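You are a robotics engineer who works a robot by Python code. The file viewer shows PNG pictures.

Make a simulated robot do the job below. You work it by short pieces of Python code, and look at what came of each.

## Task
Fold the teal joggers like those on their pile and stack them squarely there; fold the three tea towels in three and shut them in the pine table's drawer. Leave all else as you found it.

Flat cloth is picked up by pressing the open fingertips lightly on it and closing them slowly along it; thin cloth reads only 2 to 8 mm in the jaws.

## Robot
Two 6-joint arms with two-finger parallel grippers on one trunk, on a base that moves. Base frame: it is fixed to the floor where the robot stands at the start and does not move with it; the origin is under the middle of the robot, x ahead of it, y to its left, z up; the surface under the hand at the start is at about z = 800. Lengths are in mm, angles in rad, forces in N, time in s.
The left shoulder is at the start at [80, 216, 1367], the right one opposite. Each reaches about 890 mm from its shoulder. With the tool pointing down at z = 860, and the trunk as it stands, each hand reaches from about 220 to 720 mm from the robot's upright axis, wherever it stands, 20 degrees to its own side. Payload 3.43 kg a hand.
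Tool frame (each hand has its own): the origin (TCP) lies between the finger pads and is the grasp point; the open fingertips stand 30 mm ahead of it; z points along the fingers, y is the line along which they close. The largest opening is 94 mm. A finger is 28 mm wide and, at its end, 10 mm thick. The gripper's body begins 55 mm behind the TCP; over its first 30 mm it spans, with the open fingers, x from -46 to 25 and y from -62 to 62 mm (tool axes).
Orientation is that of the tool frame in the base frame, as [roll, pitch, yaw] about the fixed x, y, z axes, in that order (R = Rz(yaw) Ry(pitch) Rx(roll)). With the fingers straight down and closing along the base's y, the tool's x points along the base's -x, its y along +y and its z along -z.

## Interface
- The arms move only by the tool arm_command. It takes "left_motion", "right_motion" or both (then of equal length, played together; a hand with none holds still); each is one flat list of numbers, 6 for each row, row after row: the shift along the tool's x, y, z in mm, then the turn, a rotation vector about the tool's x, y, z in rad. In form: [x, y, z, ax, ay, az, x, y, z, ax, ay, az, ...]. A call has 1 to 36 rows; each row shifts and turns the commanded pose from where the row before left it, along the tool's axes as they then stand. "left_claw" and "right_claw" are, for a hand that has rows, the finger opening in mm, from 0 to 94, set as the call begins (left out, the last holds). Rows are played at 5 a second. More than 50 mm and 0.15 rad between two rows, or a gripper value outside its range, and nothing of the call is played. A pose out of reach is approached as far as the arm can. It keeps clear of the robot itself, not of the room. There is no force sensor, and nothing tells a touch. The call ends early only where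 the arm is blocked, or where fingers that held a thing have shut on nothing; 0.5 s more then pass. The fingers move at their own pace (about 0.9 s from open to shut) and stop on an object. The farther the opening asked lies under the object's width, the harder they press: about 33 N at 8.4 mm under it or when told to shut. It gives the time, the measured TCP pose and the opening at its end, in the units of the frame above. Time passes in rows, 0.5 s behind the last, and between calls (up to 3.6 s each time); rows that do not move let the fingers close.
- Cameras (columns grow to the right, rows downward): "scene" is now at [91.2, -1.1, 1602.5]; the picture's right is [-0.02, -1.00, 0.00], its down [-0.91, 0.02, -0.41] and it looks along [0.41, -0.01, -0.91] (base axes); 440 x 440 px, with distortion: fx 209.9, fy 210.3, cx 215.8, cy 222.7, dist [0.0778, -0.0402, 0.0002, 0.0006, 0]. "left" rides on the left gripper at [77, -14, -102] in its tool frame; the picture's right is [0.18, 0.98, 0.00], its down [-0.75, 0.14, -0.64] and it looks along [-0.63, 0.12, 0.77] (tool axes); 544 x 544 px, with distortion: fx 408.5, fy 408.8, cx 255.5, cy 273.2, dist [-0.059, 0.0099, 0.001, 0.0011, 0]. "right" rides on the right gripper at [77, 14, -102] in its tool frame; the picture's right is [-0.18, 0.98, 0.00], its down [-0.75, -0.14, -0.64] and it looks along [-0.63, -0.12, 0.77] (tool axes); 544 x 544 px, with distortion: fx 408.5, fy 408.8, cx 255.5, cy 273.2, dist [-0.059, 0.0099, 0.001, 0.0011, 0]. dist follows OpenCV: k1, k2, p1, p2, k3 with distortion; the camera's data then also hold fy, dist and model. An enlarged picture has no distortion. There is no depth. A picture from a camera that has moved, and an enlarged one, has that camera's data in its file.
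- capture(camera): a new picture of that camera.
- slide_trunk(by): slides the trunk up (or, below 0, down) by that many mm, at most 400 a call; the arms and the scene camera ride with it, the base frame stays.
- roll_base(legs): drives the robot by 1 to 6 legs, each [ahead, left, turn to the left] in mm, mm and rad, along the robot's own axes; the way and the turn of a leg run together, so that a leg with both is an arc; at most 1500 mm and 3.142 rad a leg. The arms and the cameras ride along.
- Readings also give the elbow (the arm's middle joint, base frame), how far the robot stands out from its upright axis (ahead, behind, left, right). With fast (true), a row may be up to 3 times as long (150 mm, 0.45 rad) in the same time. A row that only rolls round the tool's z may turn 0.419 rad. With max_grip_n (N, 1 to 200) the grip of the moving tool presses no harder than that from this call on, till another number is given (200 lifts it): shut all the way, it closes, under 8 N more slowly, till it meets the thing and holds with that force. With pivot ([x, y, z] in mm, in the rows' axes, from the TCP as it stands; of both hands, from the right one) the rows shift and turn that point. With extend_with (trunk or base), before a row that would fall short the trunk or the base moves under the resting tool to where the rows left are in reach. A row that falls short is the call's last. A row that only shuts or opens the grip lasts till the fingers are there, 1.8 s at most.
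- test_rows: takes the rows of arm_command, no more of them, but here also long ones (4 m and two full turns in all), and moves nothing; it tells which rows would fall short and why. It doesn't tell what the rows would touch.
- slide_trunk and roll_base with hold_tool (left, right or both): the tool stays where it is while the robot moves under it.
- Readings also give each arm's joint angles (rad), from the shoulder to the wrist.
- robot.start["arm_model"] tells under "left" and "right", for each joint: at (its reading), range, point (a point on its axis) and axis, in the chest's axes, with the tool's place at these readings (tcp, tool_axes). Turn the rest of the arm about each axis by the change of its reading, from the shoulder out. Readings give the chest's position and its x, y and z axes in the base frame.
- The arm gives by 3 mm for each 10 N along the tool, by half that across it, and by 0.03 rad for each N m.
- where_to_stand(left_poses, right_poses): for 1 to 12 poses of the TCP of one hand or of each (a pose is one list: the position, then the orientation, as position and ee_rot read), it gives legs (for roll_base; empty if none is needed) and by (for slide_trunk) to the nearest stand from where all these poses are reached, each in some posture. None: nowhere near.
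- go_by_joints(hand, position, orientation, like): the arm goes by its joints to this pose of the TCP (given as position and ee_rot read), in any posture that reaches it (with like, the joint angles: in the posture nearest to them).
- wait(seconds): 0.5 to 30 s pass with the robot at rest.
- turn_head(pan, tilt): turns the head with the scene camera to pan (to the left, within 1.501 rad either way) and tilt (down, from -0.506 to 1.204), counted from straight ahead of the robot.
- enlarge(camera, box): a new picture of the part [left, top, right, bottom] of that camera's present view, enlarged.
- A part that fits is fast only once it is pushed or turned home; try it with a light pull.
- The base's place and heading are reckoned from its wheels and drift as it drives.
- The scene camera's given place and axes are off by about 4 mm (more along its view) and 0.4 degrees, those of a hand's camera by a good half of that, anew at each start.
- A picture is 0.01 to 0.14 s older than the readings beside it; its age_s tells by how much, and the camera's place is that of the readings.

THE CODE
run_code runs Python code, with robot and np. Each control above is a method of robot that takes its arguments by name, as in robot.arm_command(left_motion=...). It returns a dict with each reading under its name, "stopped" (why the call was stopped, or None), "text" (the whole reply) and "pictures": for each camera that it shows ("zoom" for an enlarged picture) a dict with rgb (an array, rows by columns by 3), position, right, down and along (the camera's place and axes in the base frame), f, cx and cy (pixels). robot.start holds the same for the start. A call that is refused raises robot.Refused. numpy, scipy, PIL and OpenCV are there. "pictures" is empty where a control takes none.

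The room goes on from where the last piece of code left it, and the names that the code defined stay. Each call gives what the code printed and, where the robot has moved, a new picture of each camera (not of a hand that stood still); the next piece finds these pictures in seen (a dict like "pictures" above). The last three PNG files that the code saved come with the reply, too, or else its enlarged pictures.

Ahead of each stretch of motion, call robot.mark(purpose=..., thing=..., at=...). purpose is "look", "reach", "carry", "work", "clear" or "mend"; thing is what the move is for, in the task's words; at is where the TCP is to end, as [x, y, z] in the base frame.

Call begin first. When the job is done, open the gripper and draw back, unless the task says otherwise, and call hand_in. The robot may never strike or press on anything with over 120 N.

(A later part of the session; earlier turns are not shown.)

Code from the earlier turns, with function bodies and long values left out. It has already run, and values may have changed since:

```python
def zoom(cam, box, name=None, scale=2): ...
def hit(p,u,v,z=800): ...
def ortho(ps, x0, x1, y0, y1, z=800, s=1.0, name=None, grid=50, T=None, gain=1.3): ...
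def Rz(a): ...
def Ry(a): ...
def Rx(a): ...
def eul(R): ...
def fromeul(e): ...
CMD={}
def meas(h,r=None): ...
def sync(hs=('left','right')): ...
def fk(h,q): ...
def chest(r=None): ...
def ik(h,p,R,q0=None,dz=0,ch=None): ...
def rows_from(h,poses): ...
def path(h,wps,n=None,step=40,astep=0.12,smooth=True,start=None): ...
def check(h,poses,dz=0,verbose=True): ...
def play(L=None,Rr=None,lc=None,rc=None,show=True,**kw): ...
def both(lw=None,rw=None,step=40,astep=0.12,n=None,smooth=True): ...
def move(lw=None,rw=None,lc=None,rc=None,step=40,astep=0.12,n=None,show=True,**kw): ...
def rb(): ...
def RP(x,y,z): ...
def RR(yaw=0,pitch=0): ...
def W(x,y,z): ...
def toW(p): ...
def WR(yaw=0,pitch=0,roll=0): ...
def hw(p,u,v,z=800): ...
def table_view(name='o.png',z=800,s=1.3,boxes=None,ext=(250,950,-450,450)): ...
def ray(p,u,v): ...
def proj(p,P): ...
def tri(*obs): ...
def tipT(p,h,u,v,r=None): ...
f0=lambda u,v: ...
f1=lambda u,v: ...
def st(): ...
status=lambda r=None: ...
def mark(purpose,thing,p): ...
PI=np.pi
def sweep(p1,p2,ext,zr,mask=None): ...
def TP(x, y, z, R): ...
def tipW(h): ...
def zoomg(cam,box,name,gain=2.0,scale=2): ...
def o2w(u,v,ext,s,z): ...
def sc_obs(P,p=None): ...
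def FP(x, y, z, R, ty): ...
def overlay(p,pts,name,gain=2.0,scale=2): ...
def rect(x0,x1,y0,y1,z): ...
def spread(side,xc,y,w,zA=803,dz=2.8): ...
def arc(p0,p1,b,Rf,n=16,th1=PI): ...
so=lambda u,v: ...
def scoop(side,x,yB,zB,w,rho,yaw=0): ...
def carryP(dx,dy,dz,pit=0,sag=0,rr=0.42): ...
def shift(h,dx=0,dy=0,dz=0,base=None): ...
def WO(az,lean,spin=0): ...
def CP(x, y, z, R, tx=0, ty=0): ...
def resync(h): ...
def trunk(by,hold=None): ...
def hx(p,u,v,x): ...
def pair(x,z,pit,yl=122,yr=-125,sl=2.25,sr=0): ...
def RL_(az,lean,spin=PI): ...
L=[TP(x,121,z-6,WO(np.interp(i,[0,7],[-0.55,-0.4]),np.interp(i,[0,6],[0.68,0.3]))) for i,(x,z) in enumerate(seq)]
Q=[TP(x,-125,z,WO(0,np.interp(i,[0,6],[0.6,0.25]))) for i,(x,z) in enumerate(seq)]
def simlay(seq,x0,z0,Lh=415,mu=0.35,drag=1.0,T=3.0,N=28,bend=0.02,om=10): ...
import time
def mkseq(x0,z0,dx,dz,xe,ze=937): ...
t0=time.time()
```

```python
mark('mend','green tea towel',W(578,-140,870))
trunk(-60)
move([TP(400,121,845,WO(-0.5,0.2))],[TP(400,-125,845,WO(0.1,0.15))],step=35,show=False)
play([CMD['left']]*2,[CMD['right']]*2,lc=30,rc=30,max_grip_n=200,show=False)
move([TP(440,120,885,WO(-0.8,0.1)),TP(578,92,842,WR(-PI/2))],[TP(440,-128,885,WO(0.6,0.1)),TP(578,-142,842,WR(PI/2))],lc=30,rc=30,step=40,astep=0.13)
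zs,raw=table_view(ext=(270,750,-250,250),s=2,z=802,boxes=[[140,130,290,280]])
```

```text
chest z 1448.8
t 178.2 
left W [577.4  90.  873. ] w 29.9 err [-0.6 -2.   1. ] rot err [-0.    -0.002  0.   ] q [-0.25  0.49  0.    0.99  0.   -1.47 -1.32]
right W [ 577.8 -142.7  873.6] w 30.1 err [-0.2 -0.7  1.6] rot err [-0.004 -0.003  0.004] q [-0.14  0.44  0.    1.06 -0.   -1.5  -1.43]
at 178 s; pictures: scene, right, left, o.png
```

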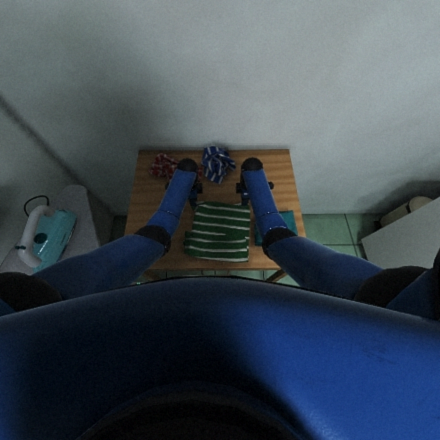

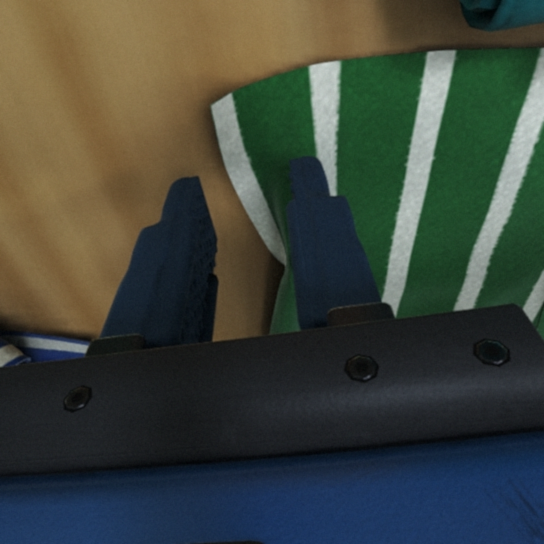

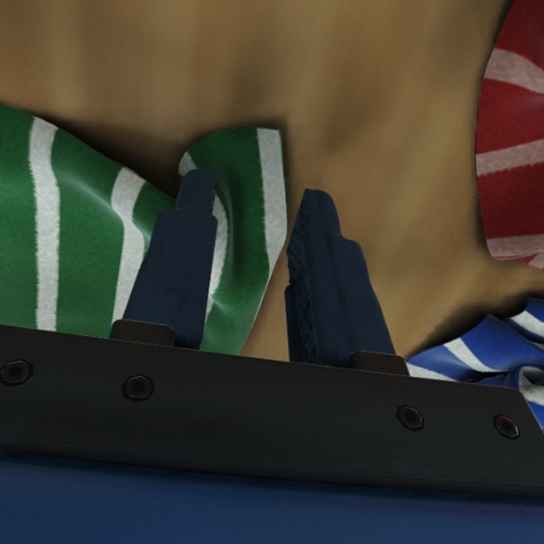

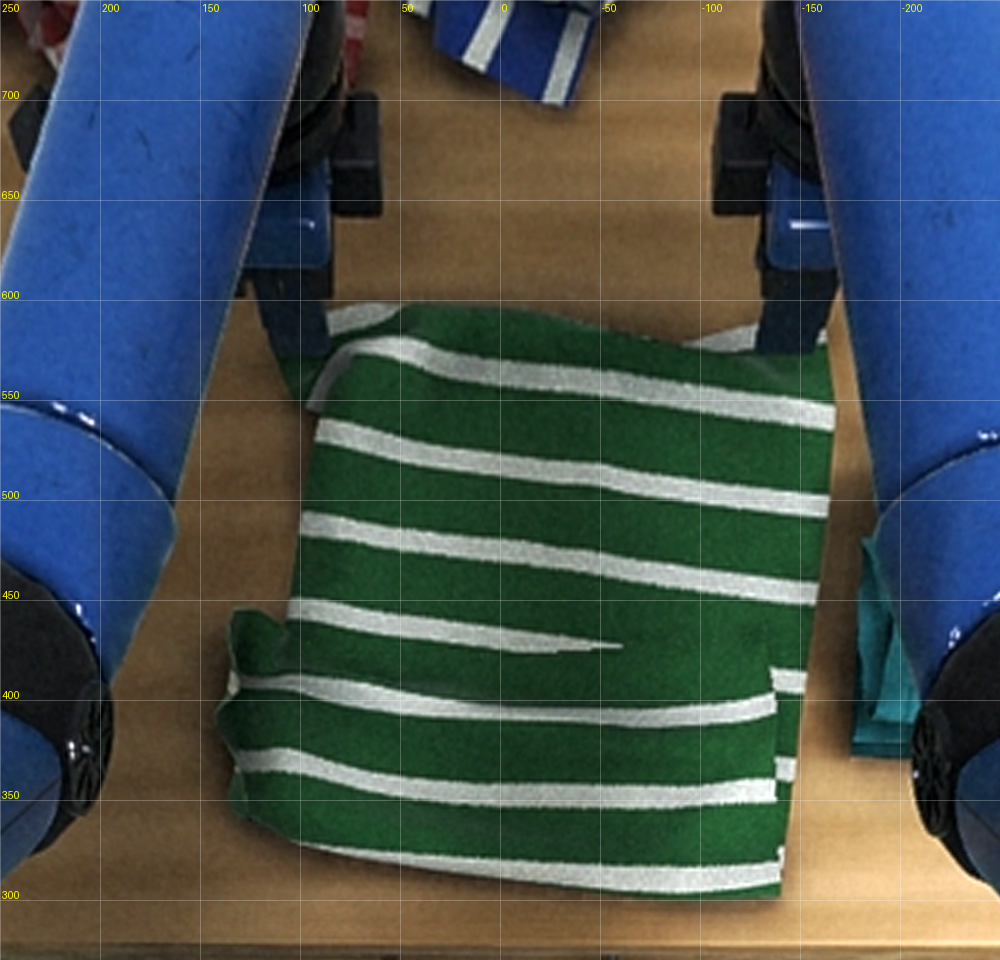

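```python
rp=seen['right']; lp=seen['left']
print('R',[hw(rp,u,v,802).tolist() for u,v in ((211,106),(225,170),(255,225),(285,265),(310,66))])
print('L',[hw(lp,u,v,802).tolist() for u,v in ((280,130),(286,200),(283,245),(270,275),(215,132))])
```

```text
R [[591.3, -169.8, 802.0], [592.0, -140.5, 802.0], [583.8, -108.5, 802.0], [572.4, -80.2, 802.0], [549.1, -178.0, 802.0]]
L [[584.6, 105.4, 802.0], [595.0, 72.6, 802.0], [599.6, 46.4, 802.0], [597.2, 25.2, 802.0], [557.4, 99.4, 802.0]]
at 178 s; pictures: none, as the robot has not moved
```

```python
RLp=WR(-PI/2+0.3); RRp=WR(PI/2)
mark('reach','green tea towel',W(583,-150,831))
move([TP(584,93,812,RLp),TP(584,93,799.8,RLp)],[TP(584,-150,812,RRp),TP(584,-150,799.8,RRp)],lc=23,rc=26,step=14)
mark('work','green tea towel',W(583,-150,831))
play([CMD['left']]*2,[CMD['right']]*2,lc=0,rc=0,max_grip_n=10)
zl=zoomg('left',[130,60,390,320],'a.png',1.8); zr=zoomg('right',[130,60,390,320],'b.png',1.8)
```

```text
t 179.8 
left W [584.8  90.9 832.7] w 23.0 err [ 0.8 -2.1  2.9] rot err [-0.002  0.001  0.   ] q [-0.24  0.58  0.    0.7   0.   -1.27 -1.03]
right W [ 583.7 -151.1  832. ] w 25.9 err [-0.3 -1.1  2.2] rot err [-0.004 -0.003  0.004] q [-0.12  0.51  0.    0.82 -0.   -1.32 -1.44]
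t 181.9 
left W [584.4  90.4 833.9] w 7.4 err [ 0.4 -2.6  4.1] rot err [ 0.    -0.002  0.   ] q [-0.25  0.57  0.    0.71  0.   -1.28 -1.03]
right W [ 584.1 -150.4  832. ] w 2.0 err [ 0.1 -0.4  2.2] rot err [-0.003  0.001  0.002] q [-0.13  0.51  0.    0.81 -0.   -1.32 -1.44]
at 182 s; pictures: scene, right, left, a.png, b.png
```

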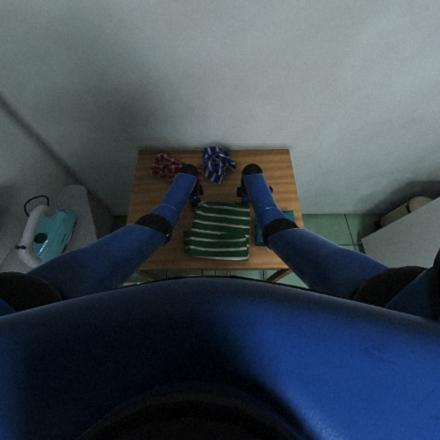

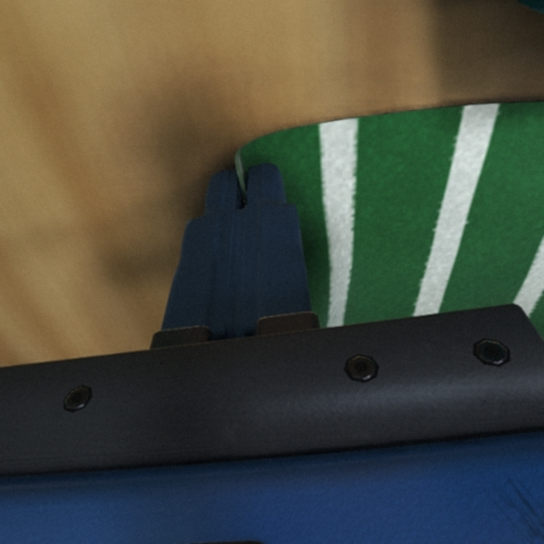

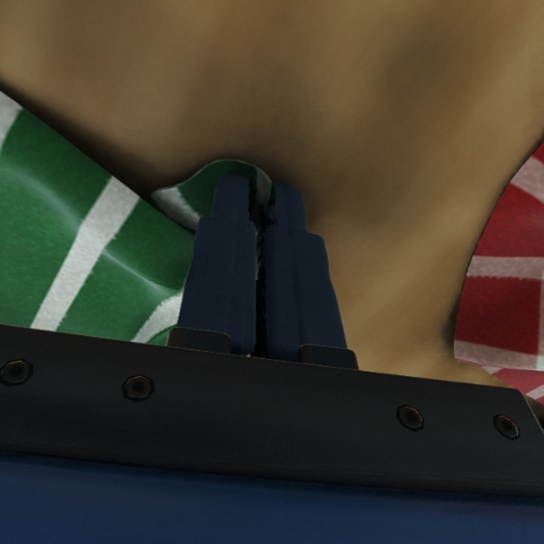

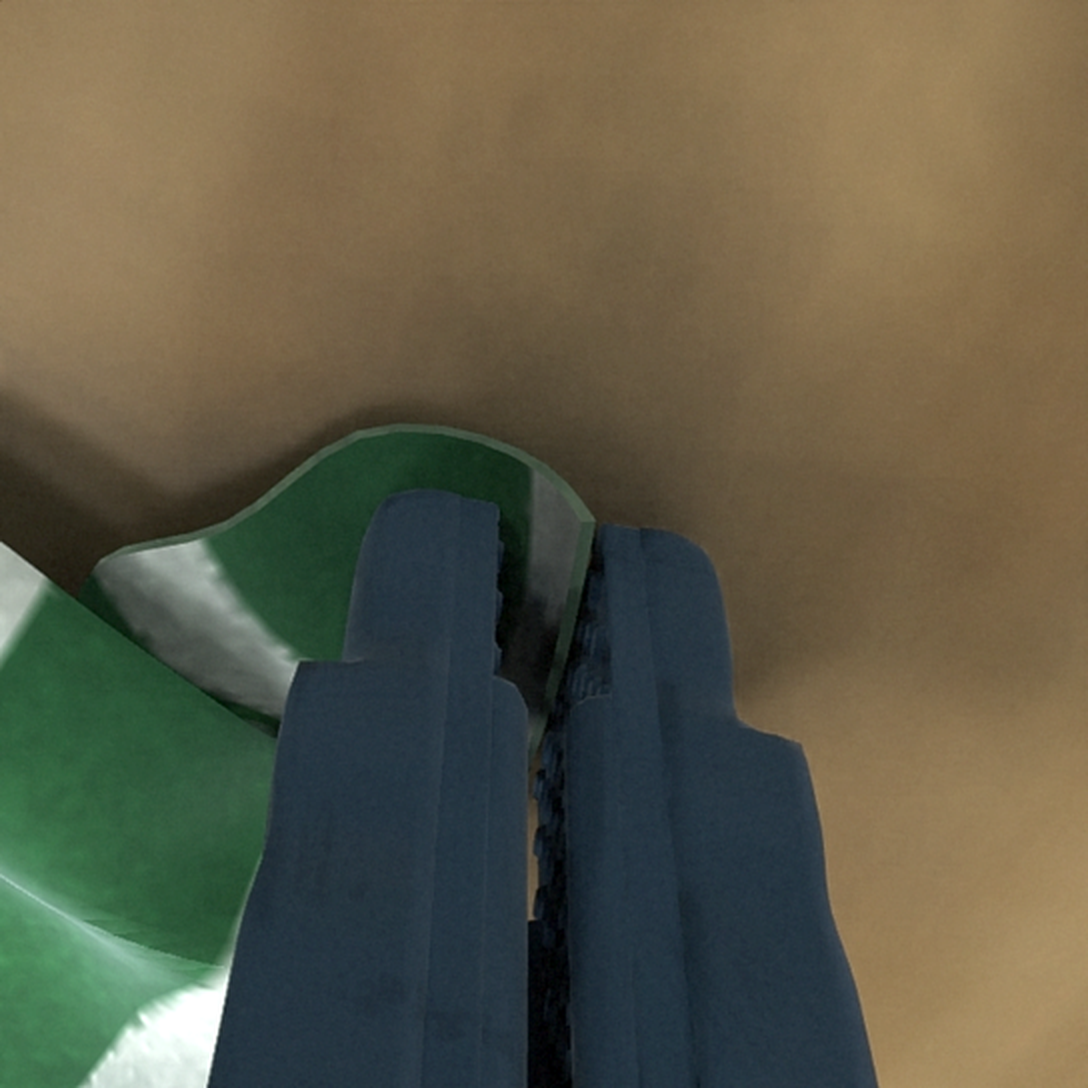

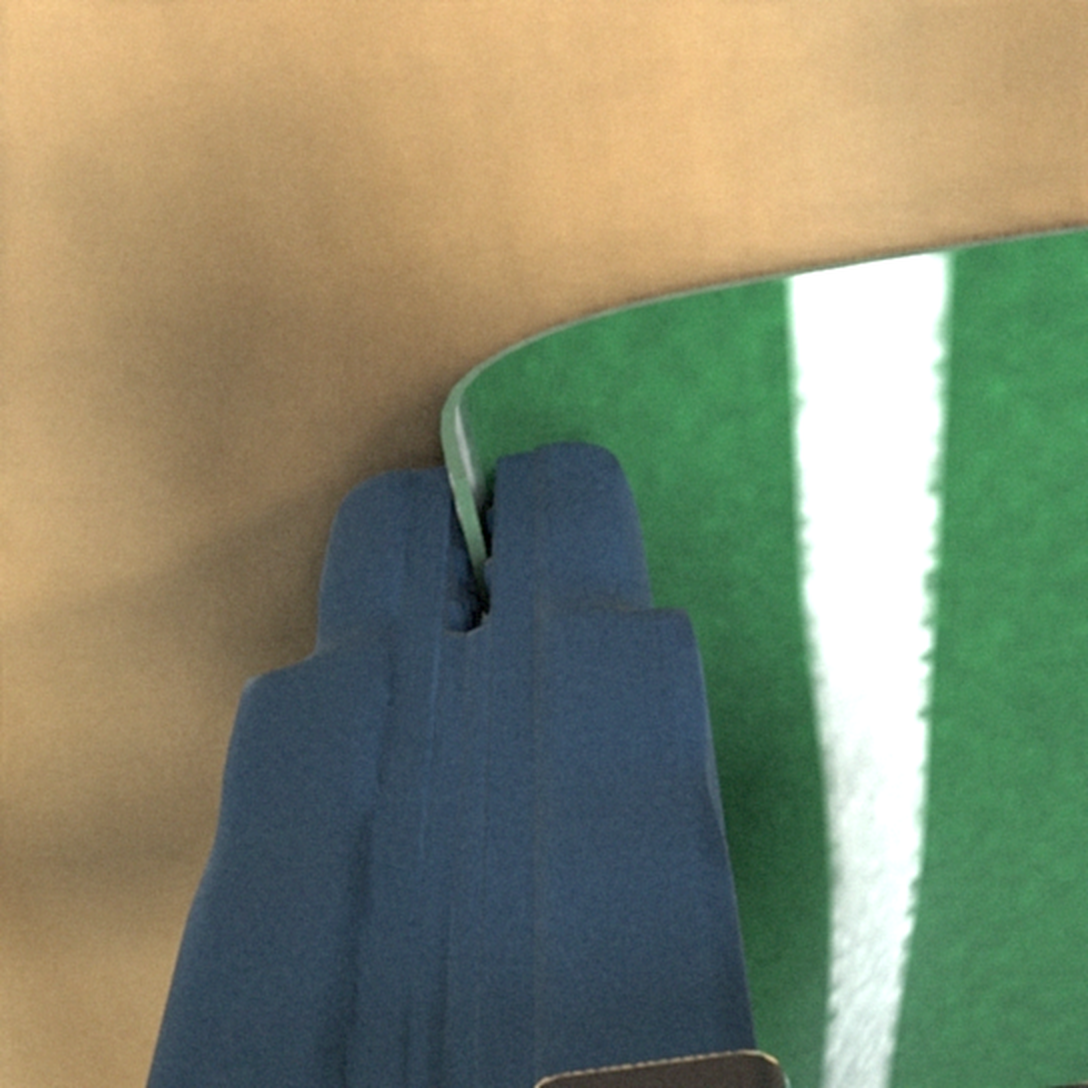

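```python
play([shift('left',0,0,2)]*2,[shift('right',0,0,1)]*2,lc=0,rc=0,max_grip_n=25)
zl=zoomg('left',[130,60,390,320],'a.png',1.8)
```

```text
t 182.8 
left W [584.3  91.2 833.3] w 1.8 err [ 0.3 -1.8  1.5] rot err [-0.004 -0.002  0.002] q [-0.24  0.57  0.    0.72  0.   -1.28 -1.03]
right W [ 584.1 -150.6  832.1] w 2.0 err [ 0.1 -0.6  1.3] rot err [-0.003  0.001  0.002] q [-0.13  0.51  0.    0.82 -0.   -1.32 -1.44]
at 183 s; pictures: scene, left, a.png
```

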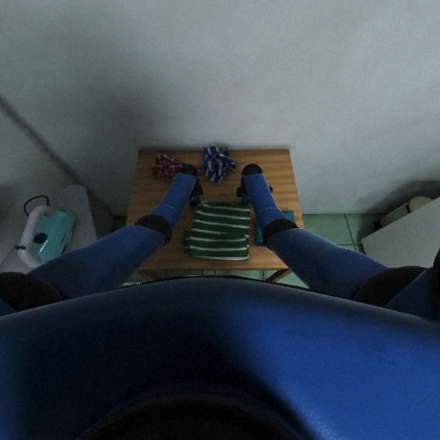

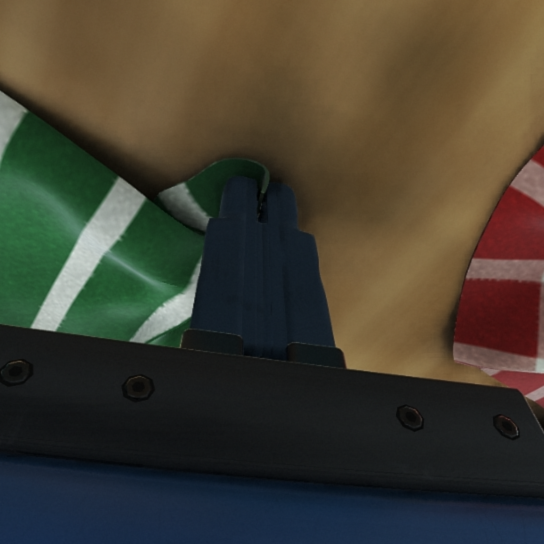

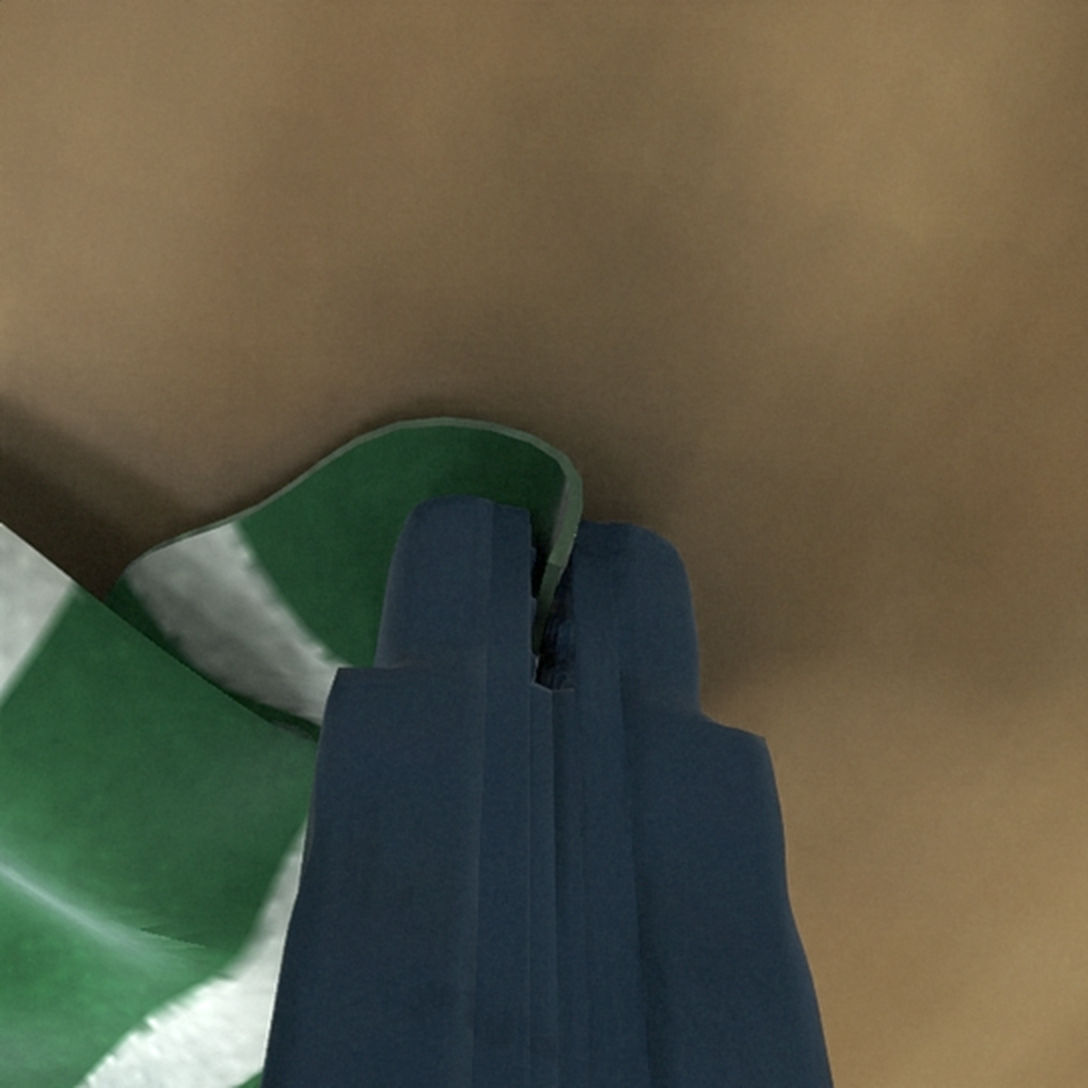

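```python
def hold(x,z,pit,yc=10,half=125.5): return TP(x,yc+half,z,WR(-PI/2,pit)),TP(x,yc-half,z,WR(PI/2,pit))
wp=[hold(580,860,0.05,-22,123),hold(590,1060,0.4,0,124),hold(645,1264,0.78,10,125.5)]
L,Q=both([w[0] for w in wp],[w[1] for w in wp],step=36)
print(check('left',L),check('right',Q))
if max(check('left',L)[0],check('right',Q)[0])<3:
    mark('mend','green tea towel',Q[-1][0])
    play(L,Q)
    z2=zoomg('scene',[155,85,285,215],'a.png',1.6)
```

```text
(np.float64(4.909450844283382e-12), array([-0.20080848,  0.58160142,  0.        ,  2.07931772, -0.14422097,
       -1.88761802, -1.4760336 ])) (np.float64(2.1300791642335244e-11), array([-0.2412291 ,  0.58542829,  0.        ,  2.07048493, -0.18156793,
       -1.8867468 , -1.45075926]))
t 187.4 
left W [ 622.6  133.8 1285.8] w 1.8 err [-1.3 -1.7  0.5] rot err [-0.    -0.001 -0.003] q [-0.21  0.58  0.    2.09 -0.15 -1.89 -1.48]
right W [ 622.  -115.7 1286.2] w 1.8 err [-1.9 -0.2  0.9] rot err [ 0.003 -0.002  0.002] q [-0.24  0.58  0.    2.08 -0.18 -1.89 -1.45]
at 188 s; pictures: scene, right, left, a.png
```

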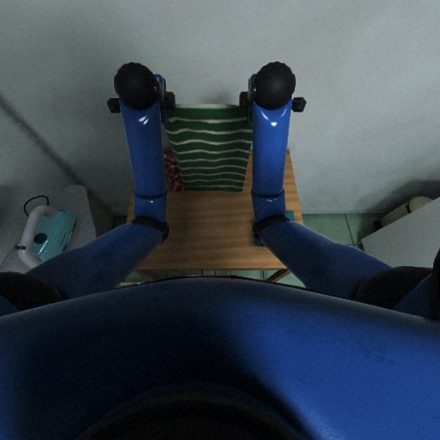

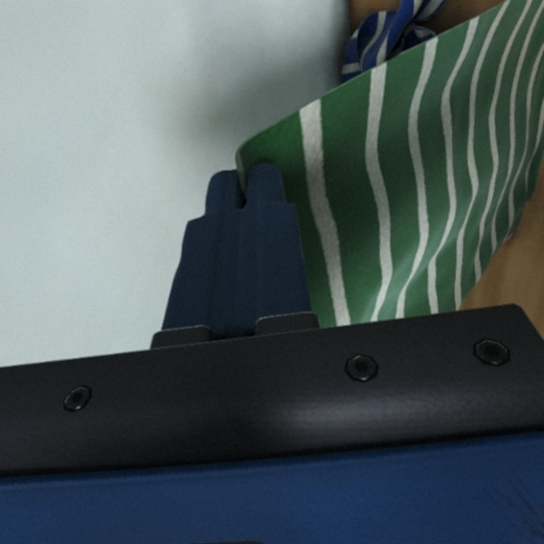

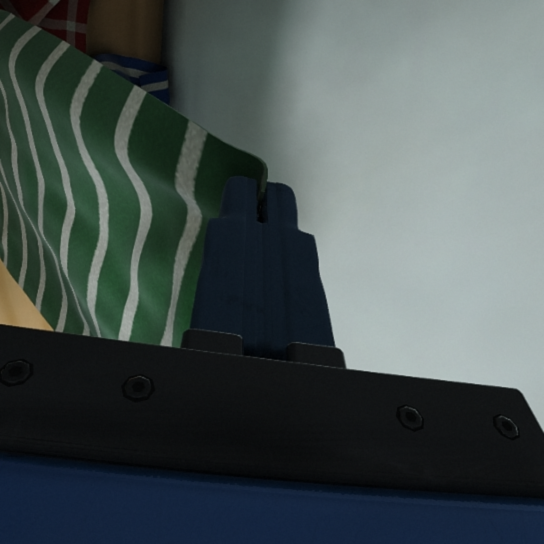

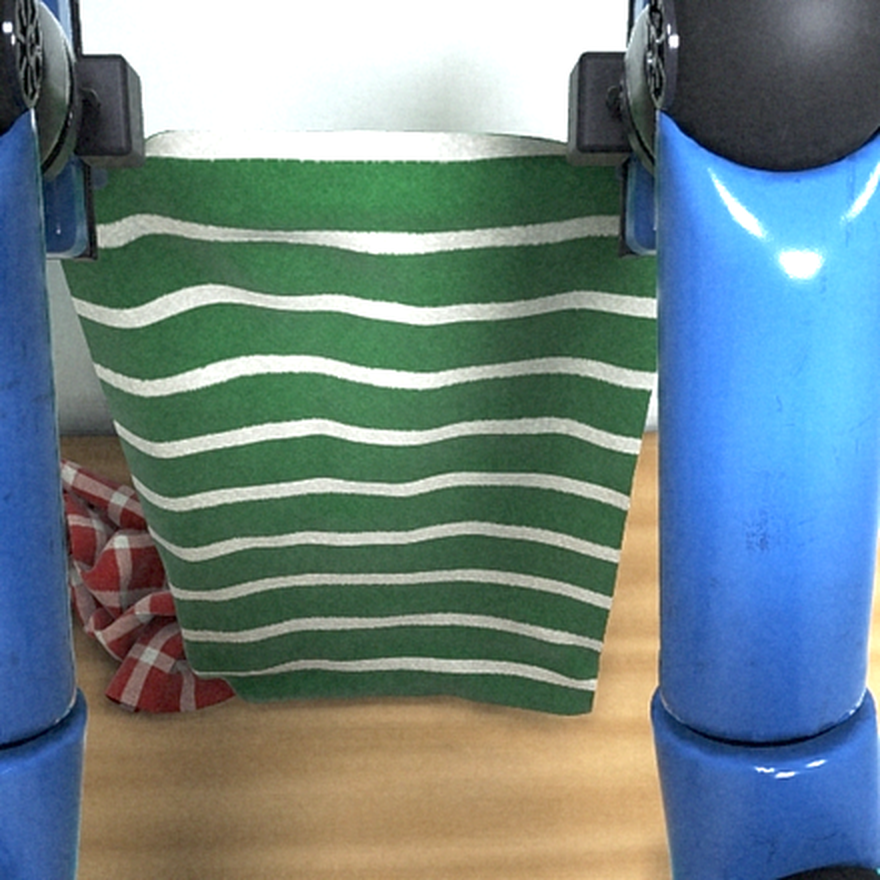

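```python
def laypull(x0,z0,xe,yc,half,pit0,ze=937,pit1=0.25):
    seq=mkseq(x0,z0,(65,52,35),(30,55,58),xe,ze)
    wp=[hold(x,z,np.interp(z,[ze,z0],[pit1,pit0]),yc,half) for x,z in seq]
    L=[w[0] for w in wp]; Q=[w[1] for w in wp]
    e=max(check('left',L)[0],check('right',Q)[0])
    if e>3: raise RuntimeError('reach')
    return play(L,Q,fast=True)
mark('work','green tea towel',W(330,-115,965))
laypull(645,1264,340,10,125.5,0.78)
zs,raw=table_view(ext=(270,750,-250,250),s=2,z=802,boxes=[[140,130,290,280]])
```

```text
t 191.8 
left W [331.1 134.6 966.3] w 1.8 err [-1.5 -0.9  0.2] rot err [0. 0. 0.] q [-0.39 -0.37  0.    2.27 -0.09 -1.67 -1.21]
right W [ 331.6 -116.7  966.3] w 1.8 err [-1.  -1.2  0.2] rot err [-0.002 -0.006 -0.   ] q [-0.46 -0.35  0.    2.26 -0.12 -1.67 -1.13]
at 192 s; pictures: scene, right, left, o.png
```

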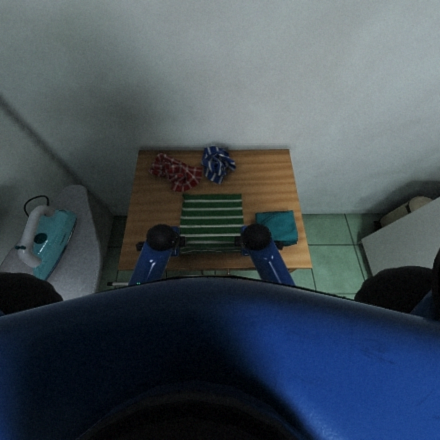

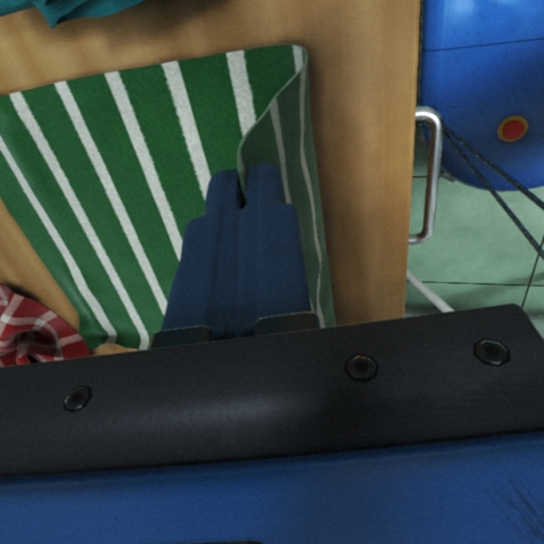

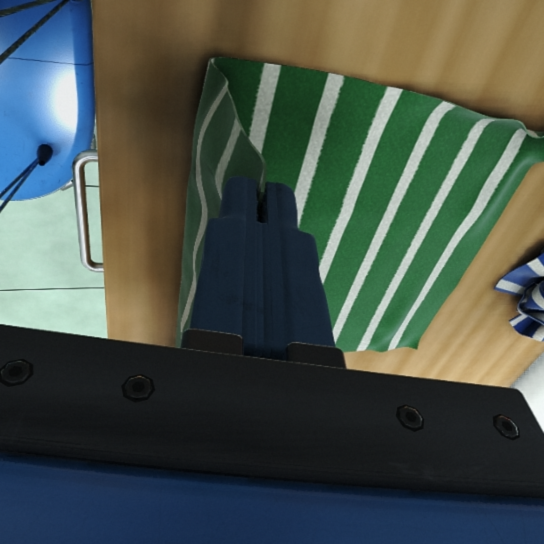

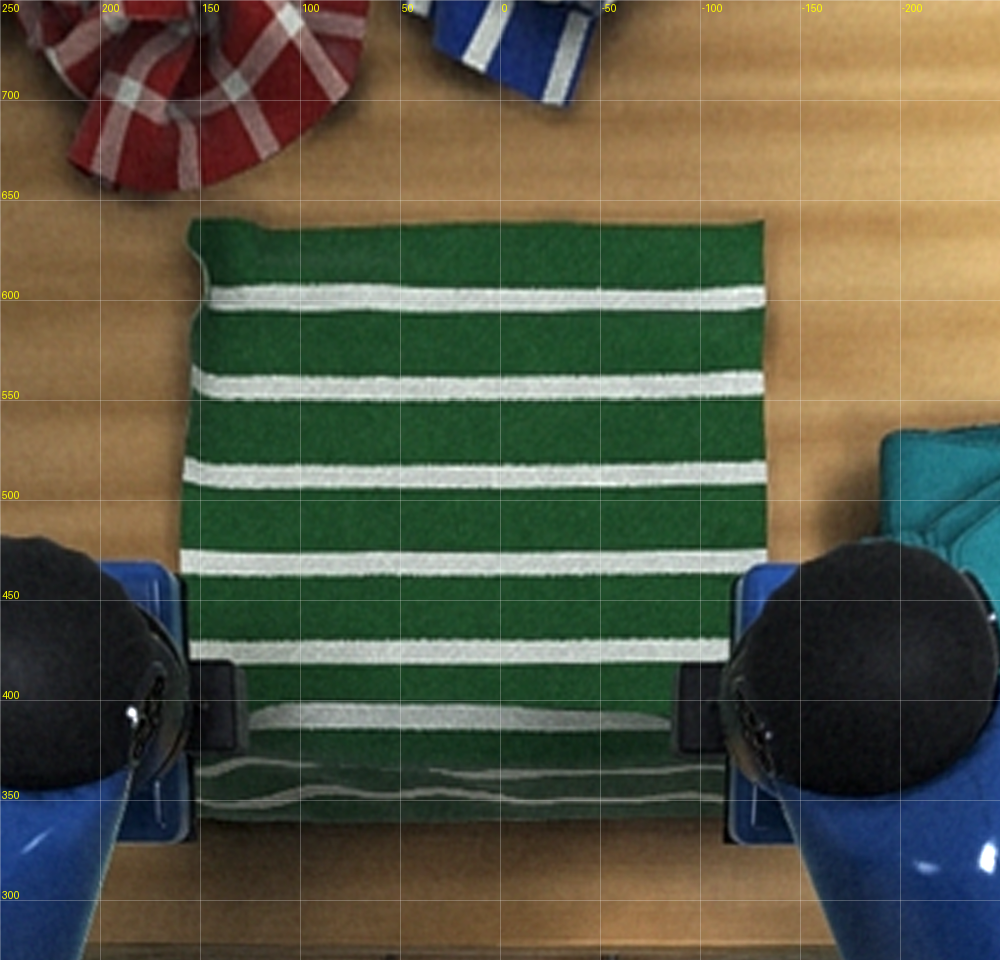

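```python
def foldpath(x0,z0,x1,z1,p0,p1,yc,half,n=10,xc=None):
    out=[]
    for i in range(1,n+1):
        u=i/n; u=u-0.4*np.sin(2*PI*u)/(2*PI); th=u*PI/2
        out.append(hold(x0+(x1-x0)*np.sin(th),z1+(z0-z1)*(0.75*np.cos(th)+0.25*(1-u)),p0+(p1-p0)*u,yc,half))
    return [w[0] for w in out],[w[1] for w in out]
mark('work','green tea towel',W(415,-115,850))
a=hold(287,932,0.25,10,125.5)
L,Q=both([a[0]],[a[1]],step=14)
L2,Q2=foldpath(287,932,408,835,0.25,-0.15,10,125.5,n=9)
print(check('left',L+L2),check('right',Q+Q2))
if max(check('left',L+L2)[0],check('right',Q+Q2)[0])<3:
    play(L+L2,Q+Q2)
    zs,raw=table_view(ext=(270,700,-250,250),s=2,z=802,boxes=[[140,130,290,280]])
```

```text
(np.float64(8.557760326512958e-13), array([-0.2202338 ,  0.04809549,  0.        ,  1.57214436,  0.03235032,
       -1.76645452, -1.35187638])) (np.float64(7.443282185941695e-13), array([-0.26516682,  0.05589464,  0.        ,  1.56280085,  0.04059444,
       -1.76307807, -1.29552002]))
t 195.9 
left W [411.  134.1 864.6] w 1.8 err [-1.5 -1.4 -0.1] rot err [-0.002 -0.006 -0.002] q [-0.22  0.04  0.    1.58  0.03 -1.76 -1.35]
right W [ 412.7 -116.7  865.3] w 1.8 err [ 0.2 -1.2  0.6] rot err [-0.001 -0.005  0.002] q [-0.26  0.05  0.    1.57  0.04 -1.76 -1.3 ]
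at 196 s; pictures: scene, right, left, o.png
```

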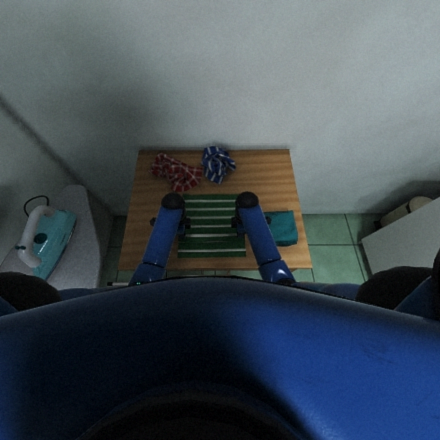

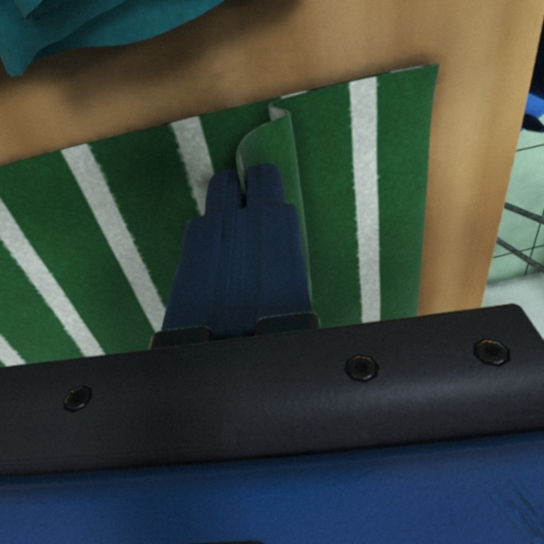

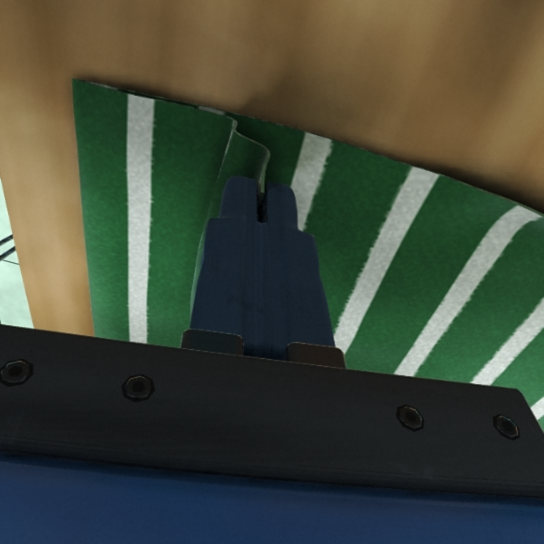

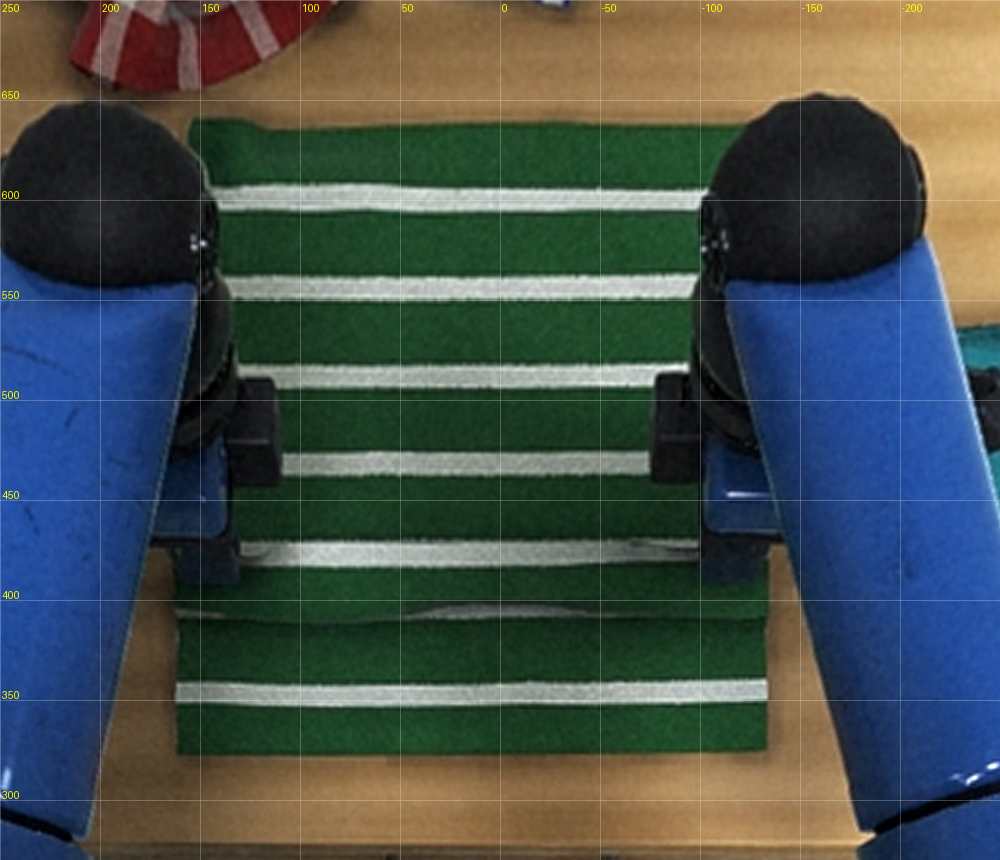

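```python
wp=[hold(425,886,-0.15),hold(452,853,-0.25),hold(462,812,-0.3)]
mark('work','green tea towel',wp[-1][1][0])
move([w[0] for w in wp],[w[1] for w in wp],step=18,show=False)
zs,raw=table_view(ext=(270,700,-250,250),s=2,z=802,boxes=[[140,130,290,280]])
st()
```

```text
t 198.4 
left W [470.8 133.5 840.8] w 1.8 err [-0.1 -2.   0.1] rot err [-0.001 -0.003 -0.002] q [-0.18  0.32  0.    1.11  0.05 -1.73 -1.39]
right W [ 472.  -116.7  840.7] w 1.8 err [ 1.1 -1.2  0. ] rot err [ 0.    -0.007  0.002] q [-0.21  0.33  0.    1.11  0.06 -1.72 -1.35]
at 198 s; pictures: scene, right, left, o.png
```

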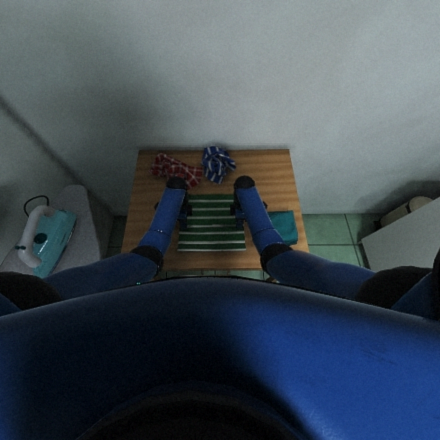

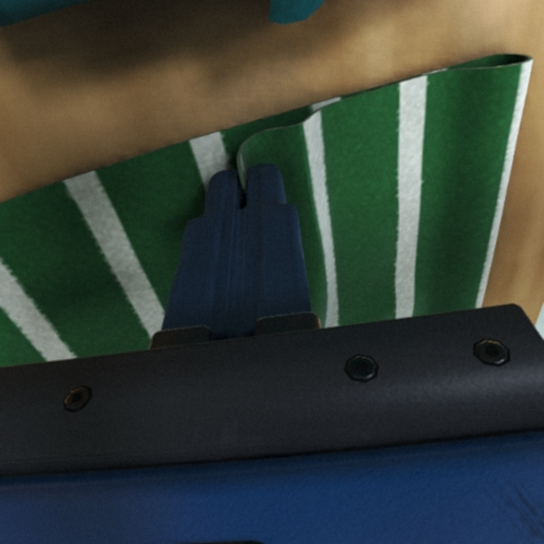

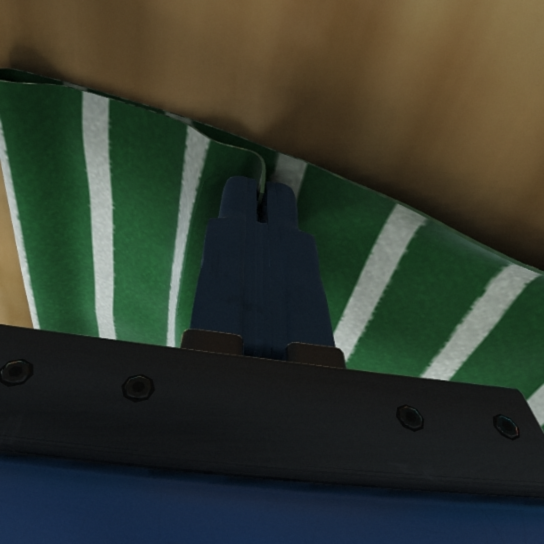

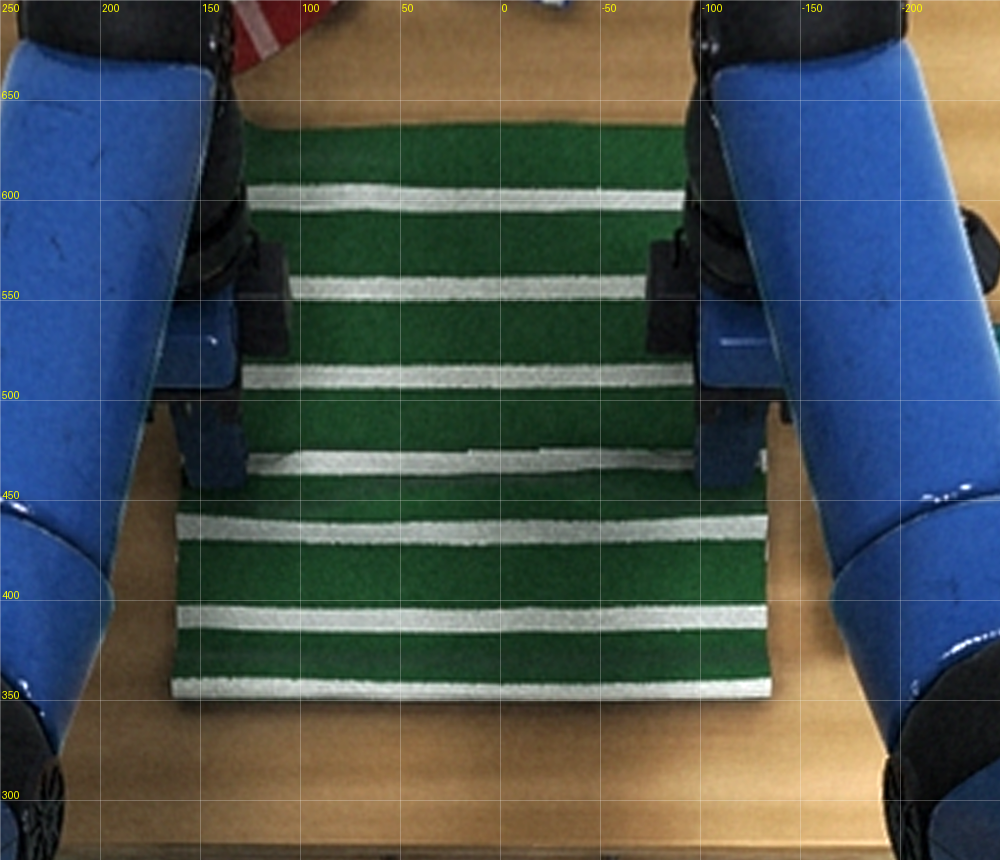

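```python
mark('reach','green tea towel',W(630,-115,870))
play([CMD['left']]*2,[CMD['right']]*2,lc=26,rc=26,max_grip_n=200,show=False)
wp=[hold(490,820,-0.22),hold(560,875,-0.05),hold(628,900,0.0,10,124)]
move([w[0] for w in wp],[w[1] for w in wp],step=30,show=False)
trunk(-60); st()
zs,raw=table_view(ext=(270,700,-250,250),s=2,z=802,boxes=[[140,130,290,280]])
```

```text
chest z 1388.1
t 202.9 
left W [627.1 132.8 870.7] w 25.7 err [-0.3 -1.   0.7] rot err [0. 0. 0.] q [-0.15  0.61  0.    0.97  0.   -1.57 -1.42]
right W [ 628.  -114.8  871.6] w 25.7 err [-0.3 -1.   0.7] rot err [0. 0. 0.] q [-0.18  0.61  0.    0.96 -0.   -1.57 -1.39]
at 203 s; pictures: scene, right, left, o.png
```

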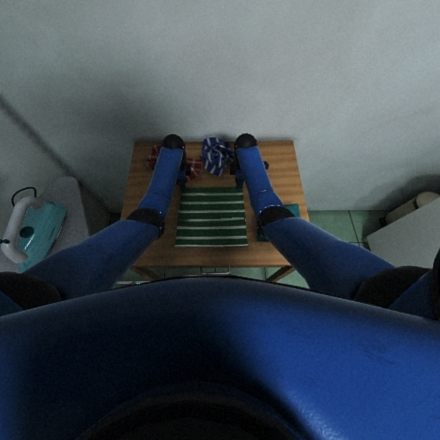

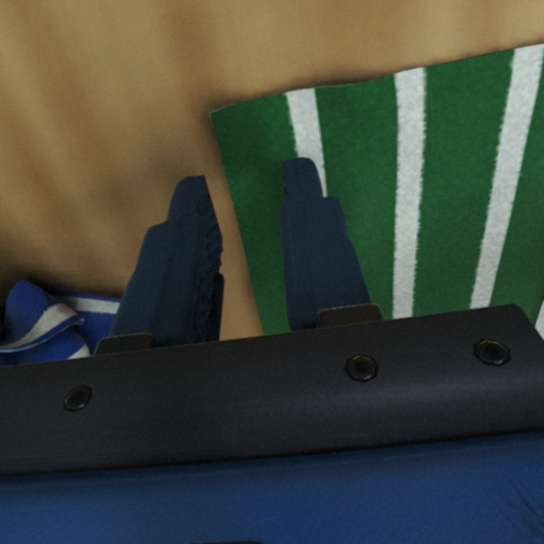

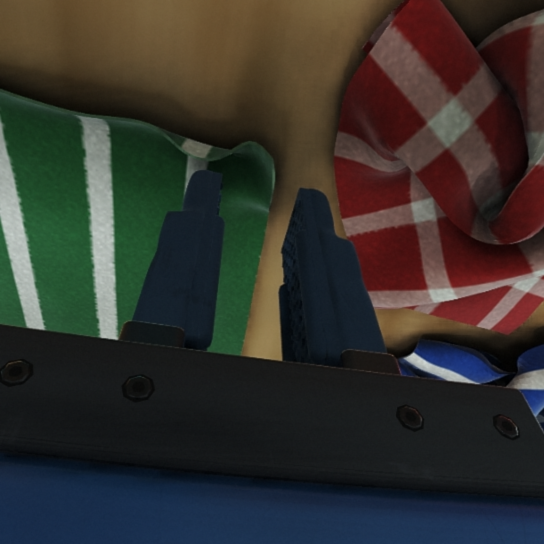

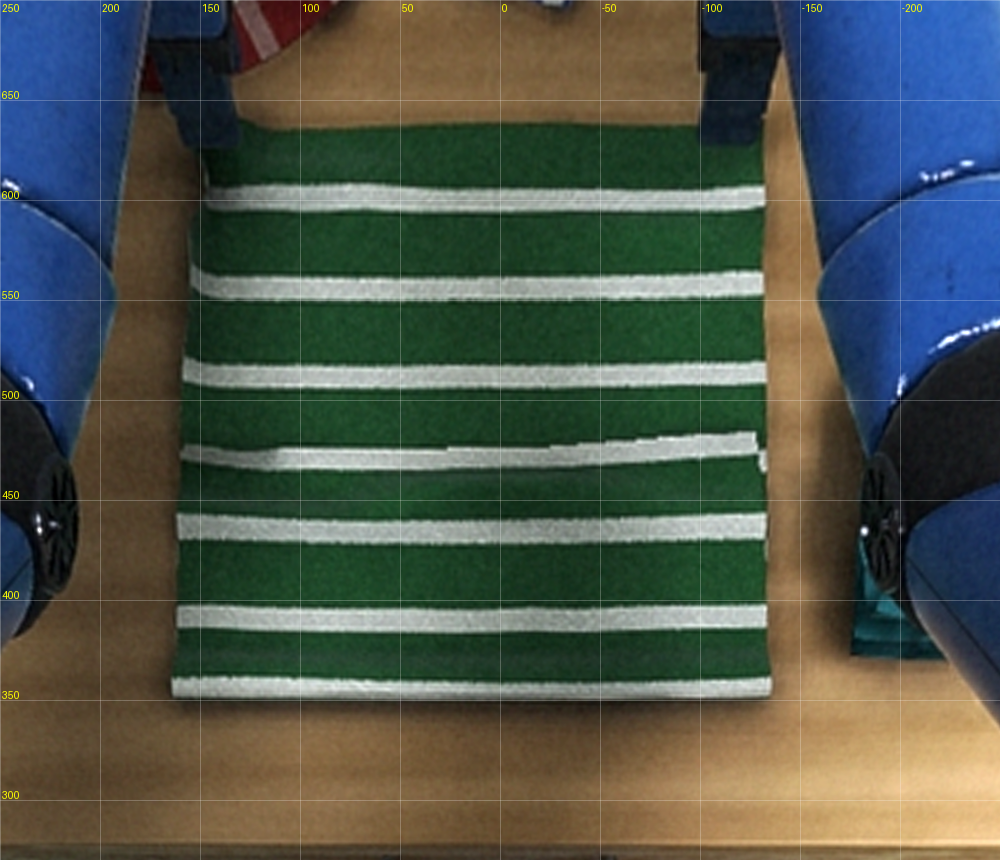

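```python
z2=zoomg('scene',[172,190,250,268],'a.png',2.2)
rp=seen['right']; lp=seen['left']
print('R',[hw(rp,u,v,802).tolist() for u,v in ((211,112),(228,185),(250,270))])
print('L',[hw(lp,u,v,802).tolist() for u,v in ((273,160),(270,205),(255,290))])
zl=zoomg('left',[0,30,330,360],'b.png',1.8)
```

```text
R [[641.8, -140.0, 802.0], [642.3, -105.8, 802.0], [642.0, -53.7, 802.0]]
L [[634.0, 135.1, 802.0], [637.4, 112.5, 802.0], [640.4, 57.3, 802.0]]
at 203 s; pictures: a.png, b.png
```

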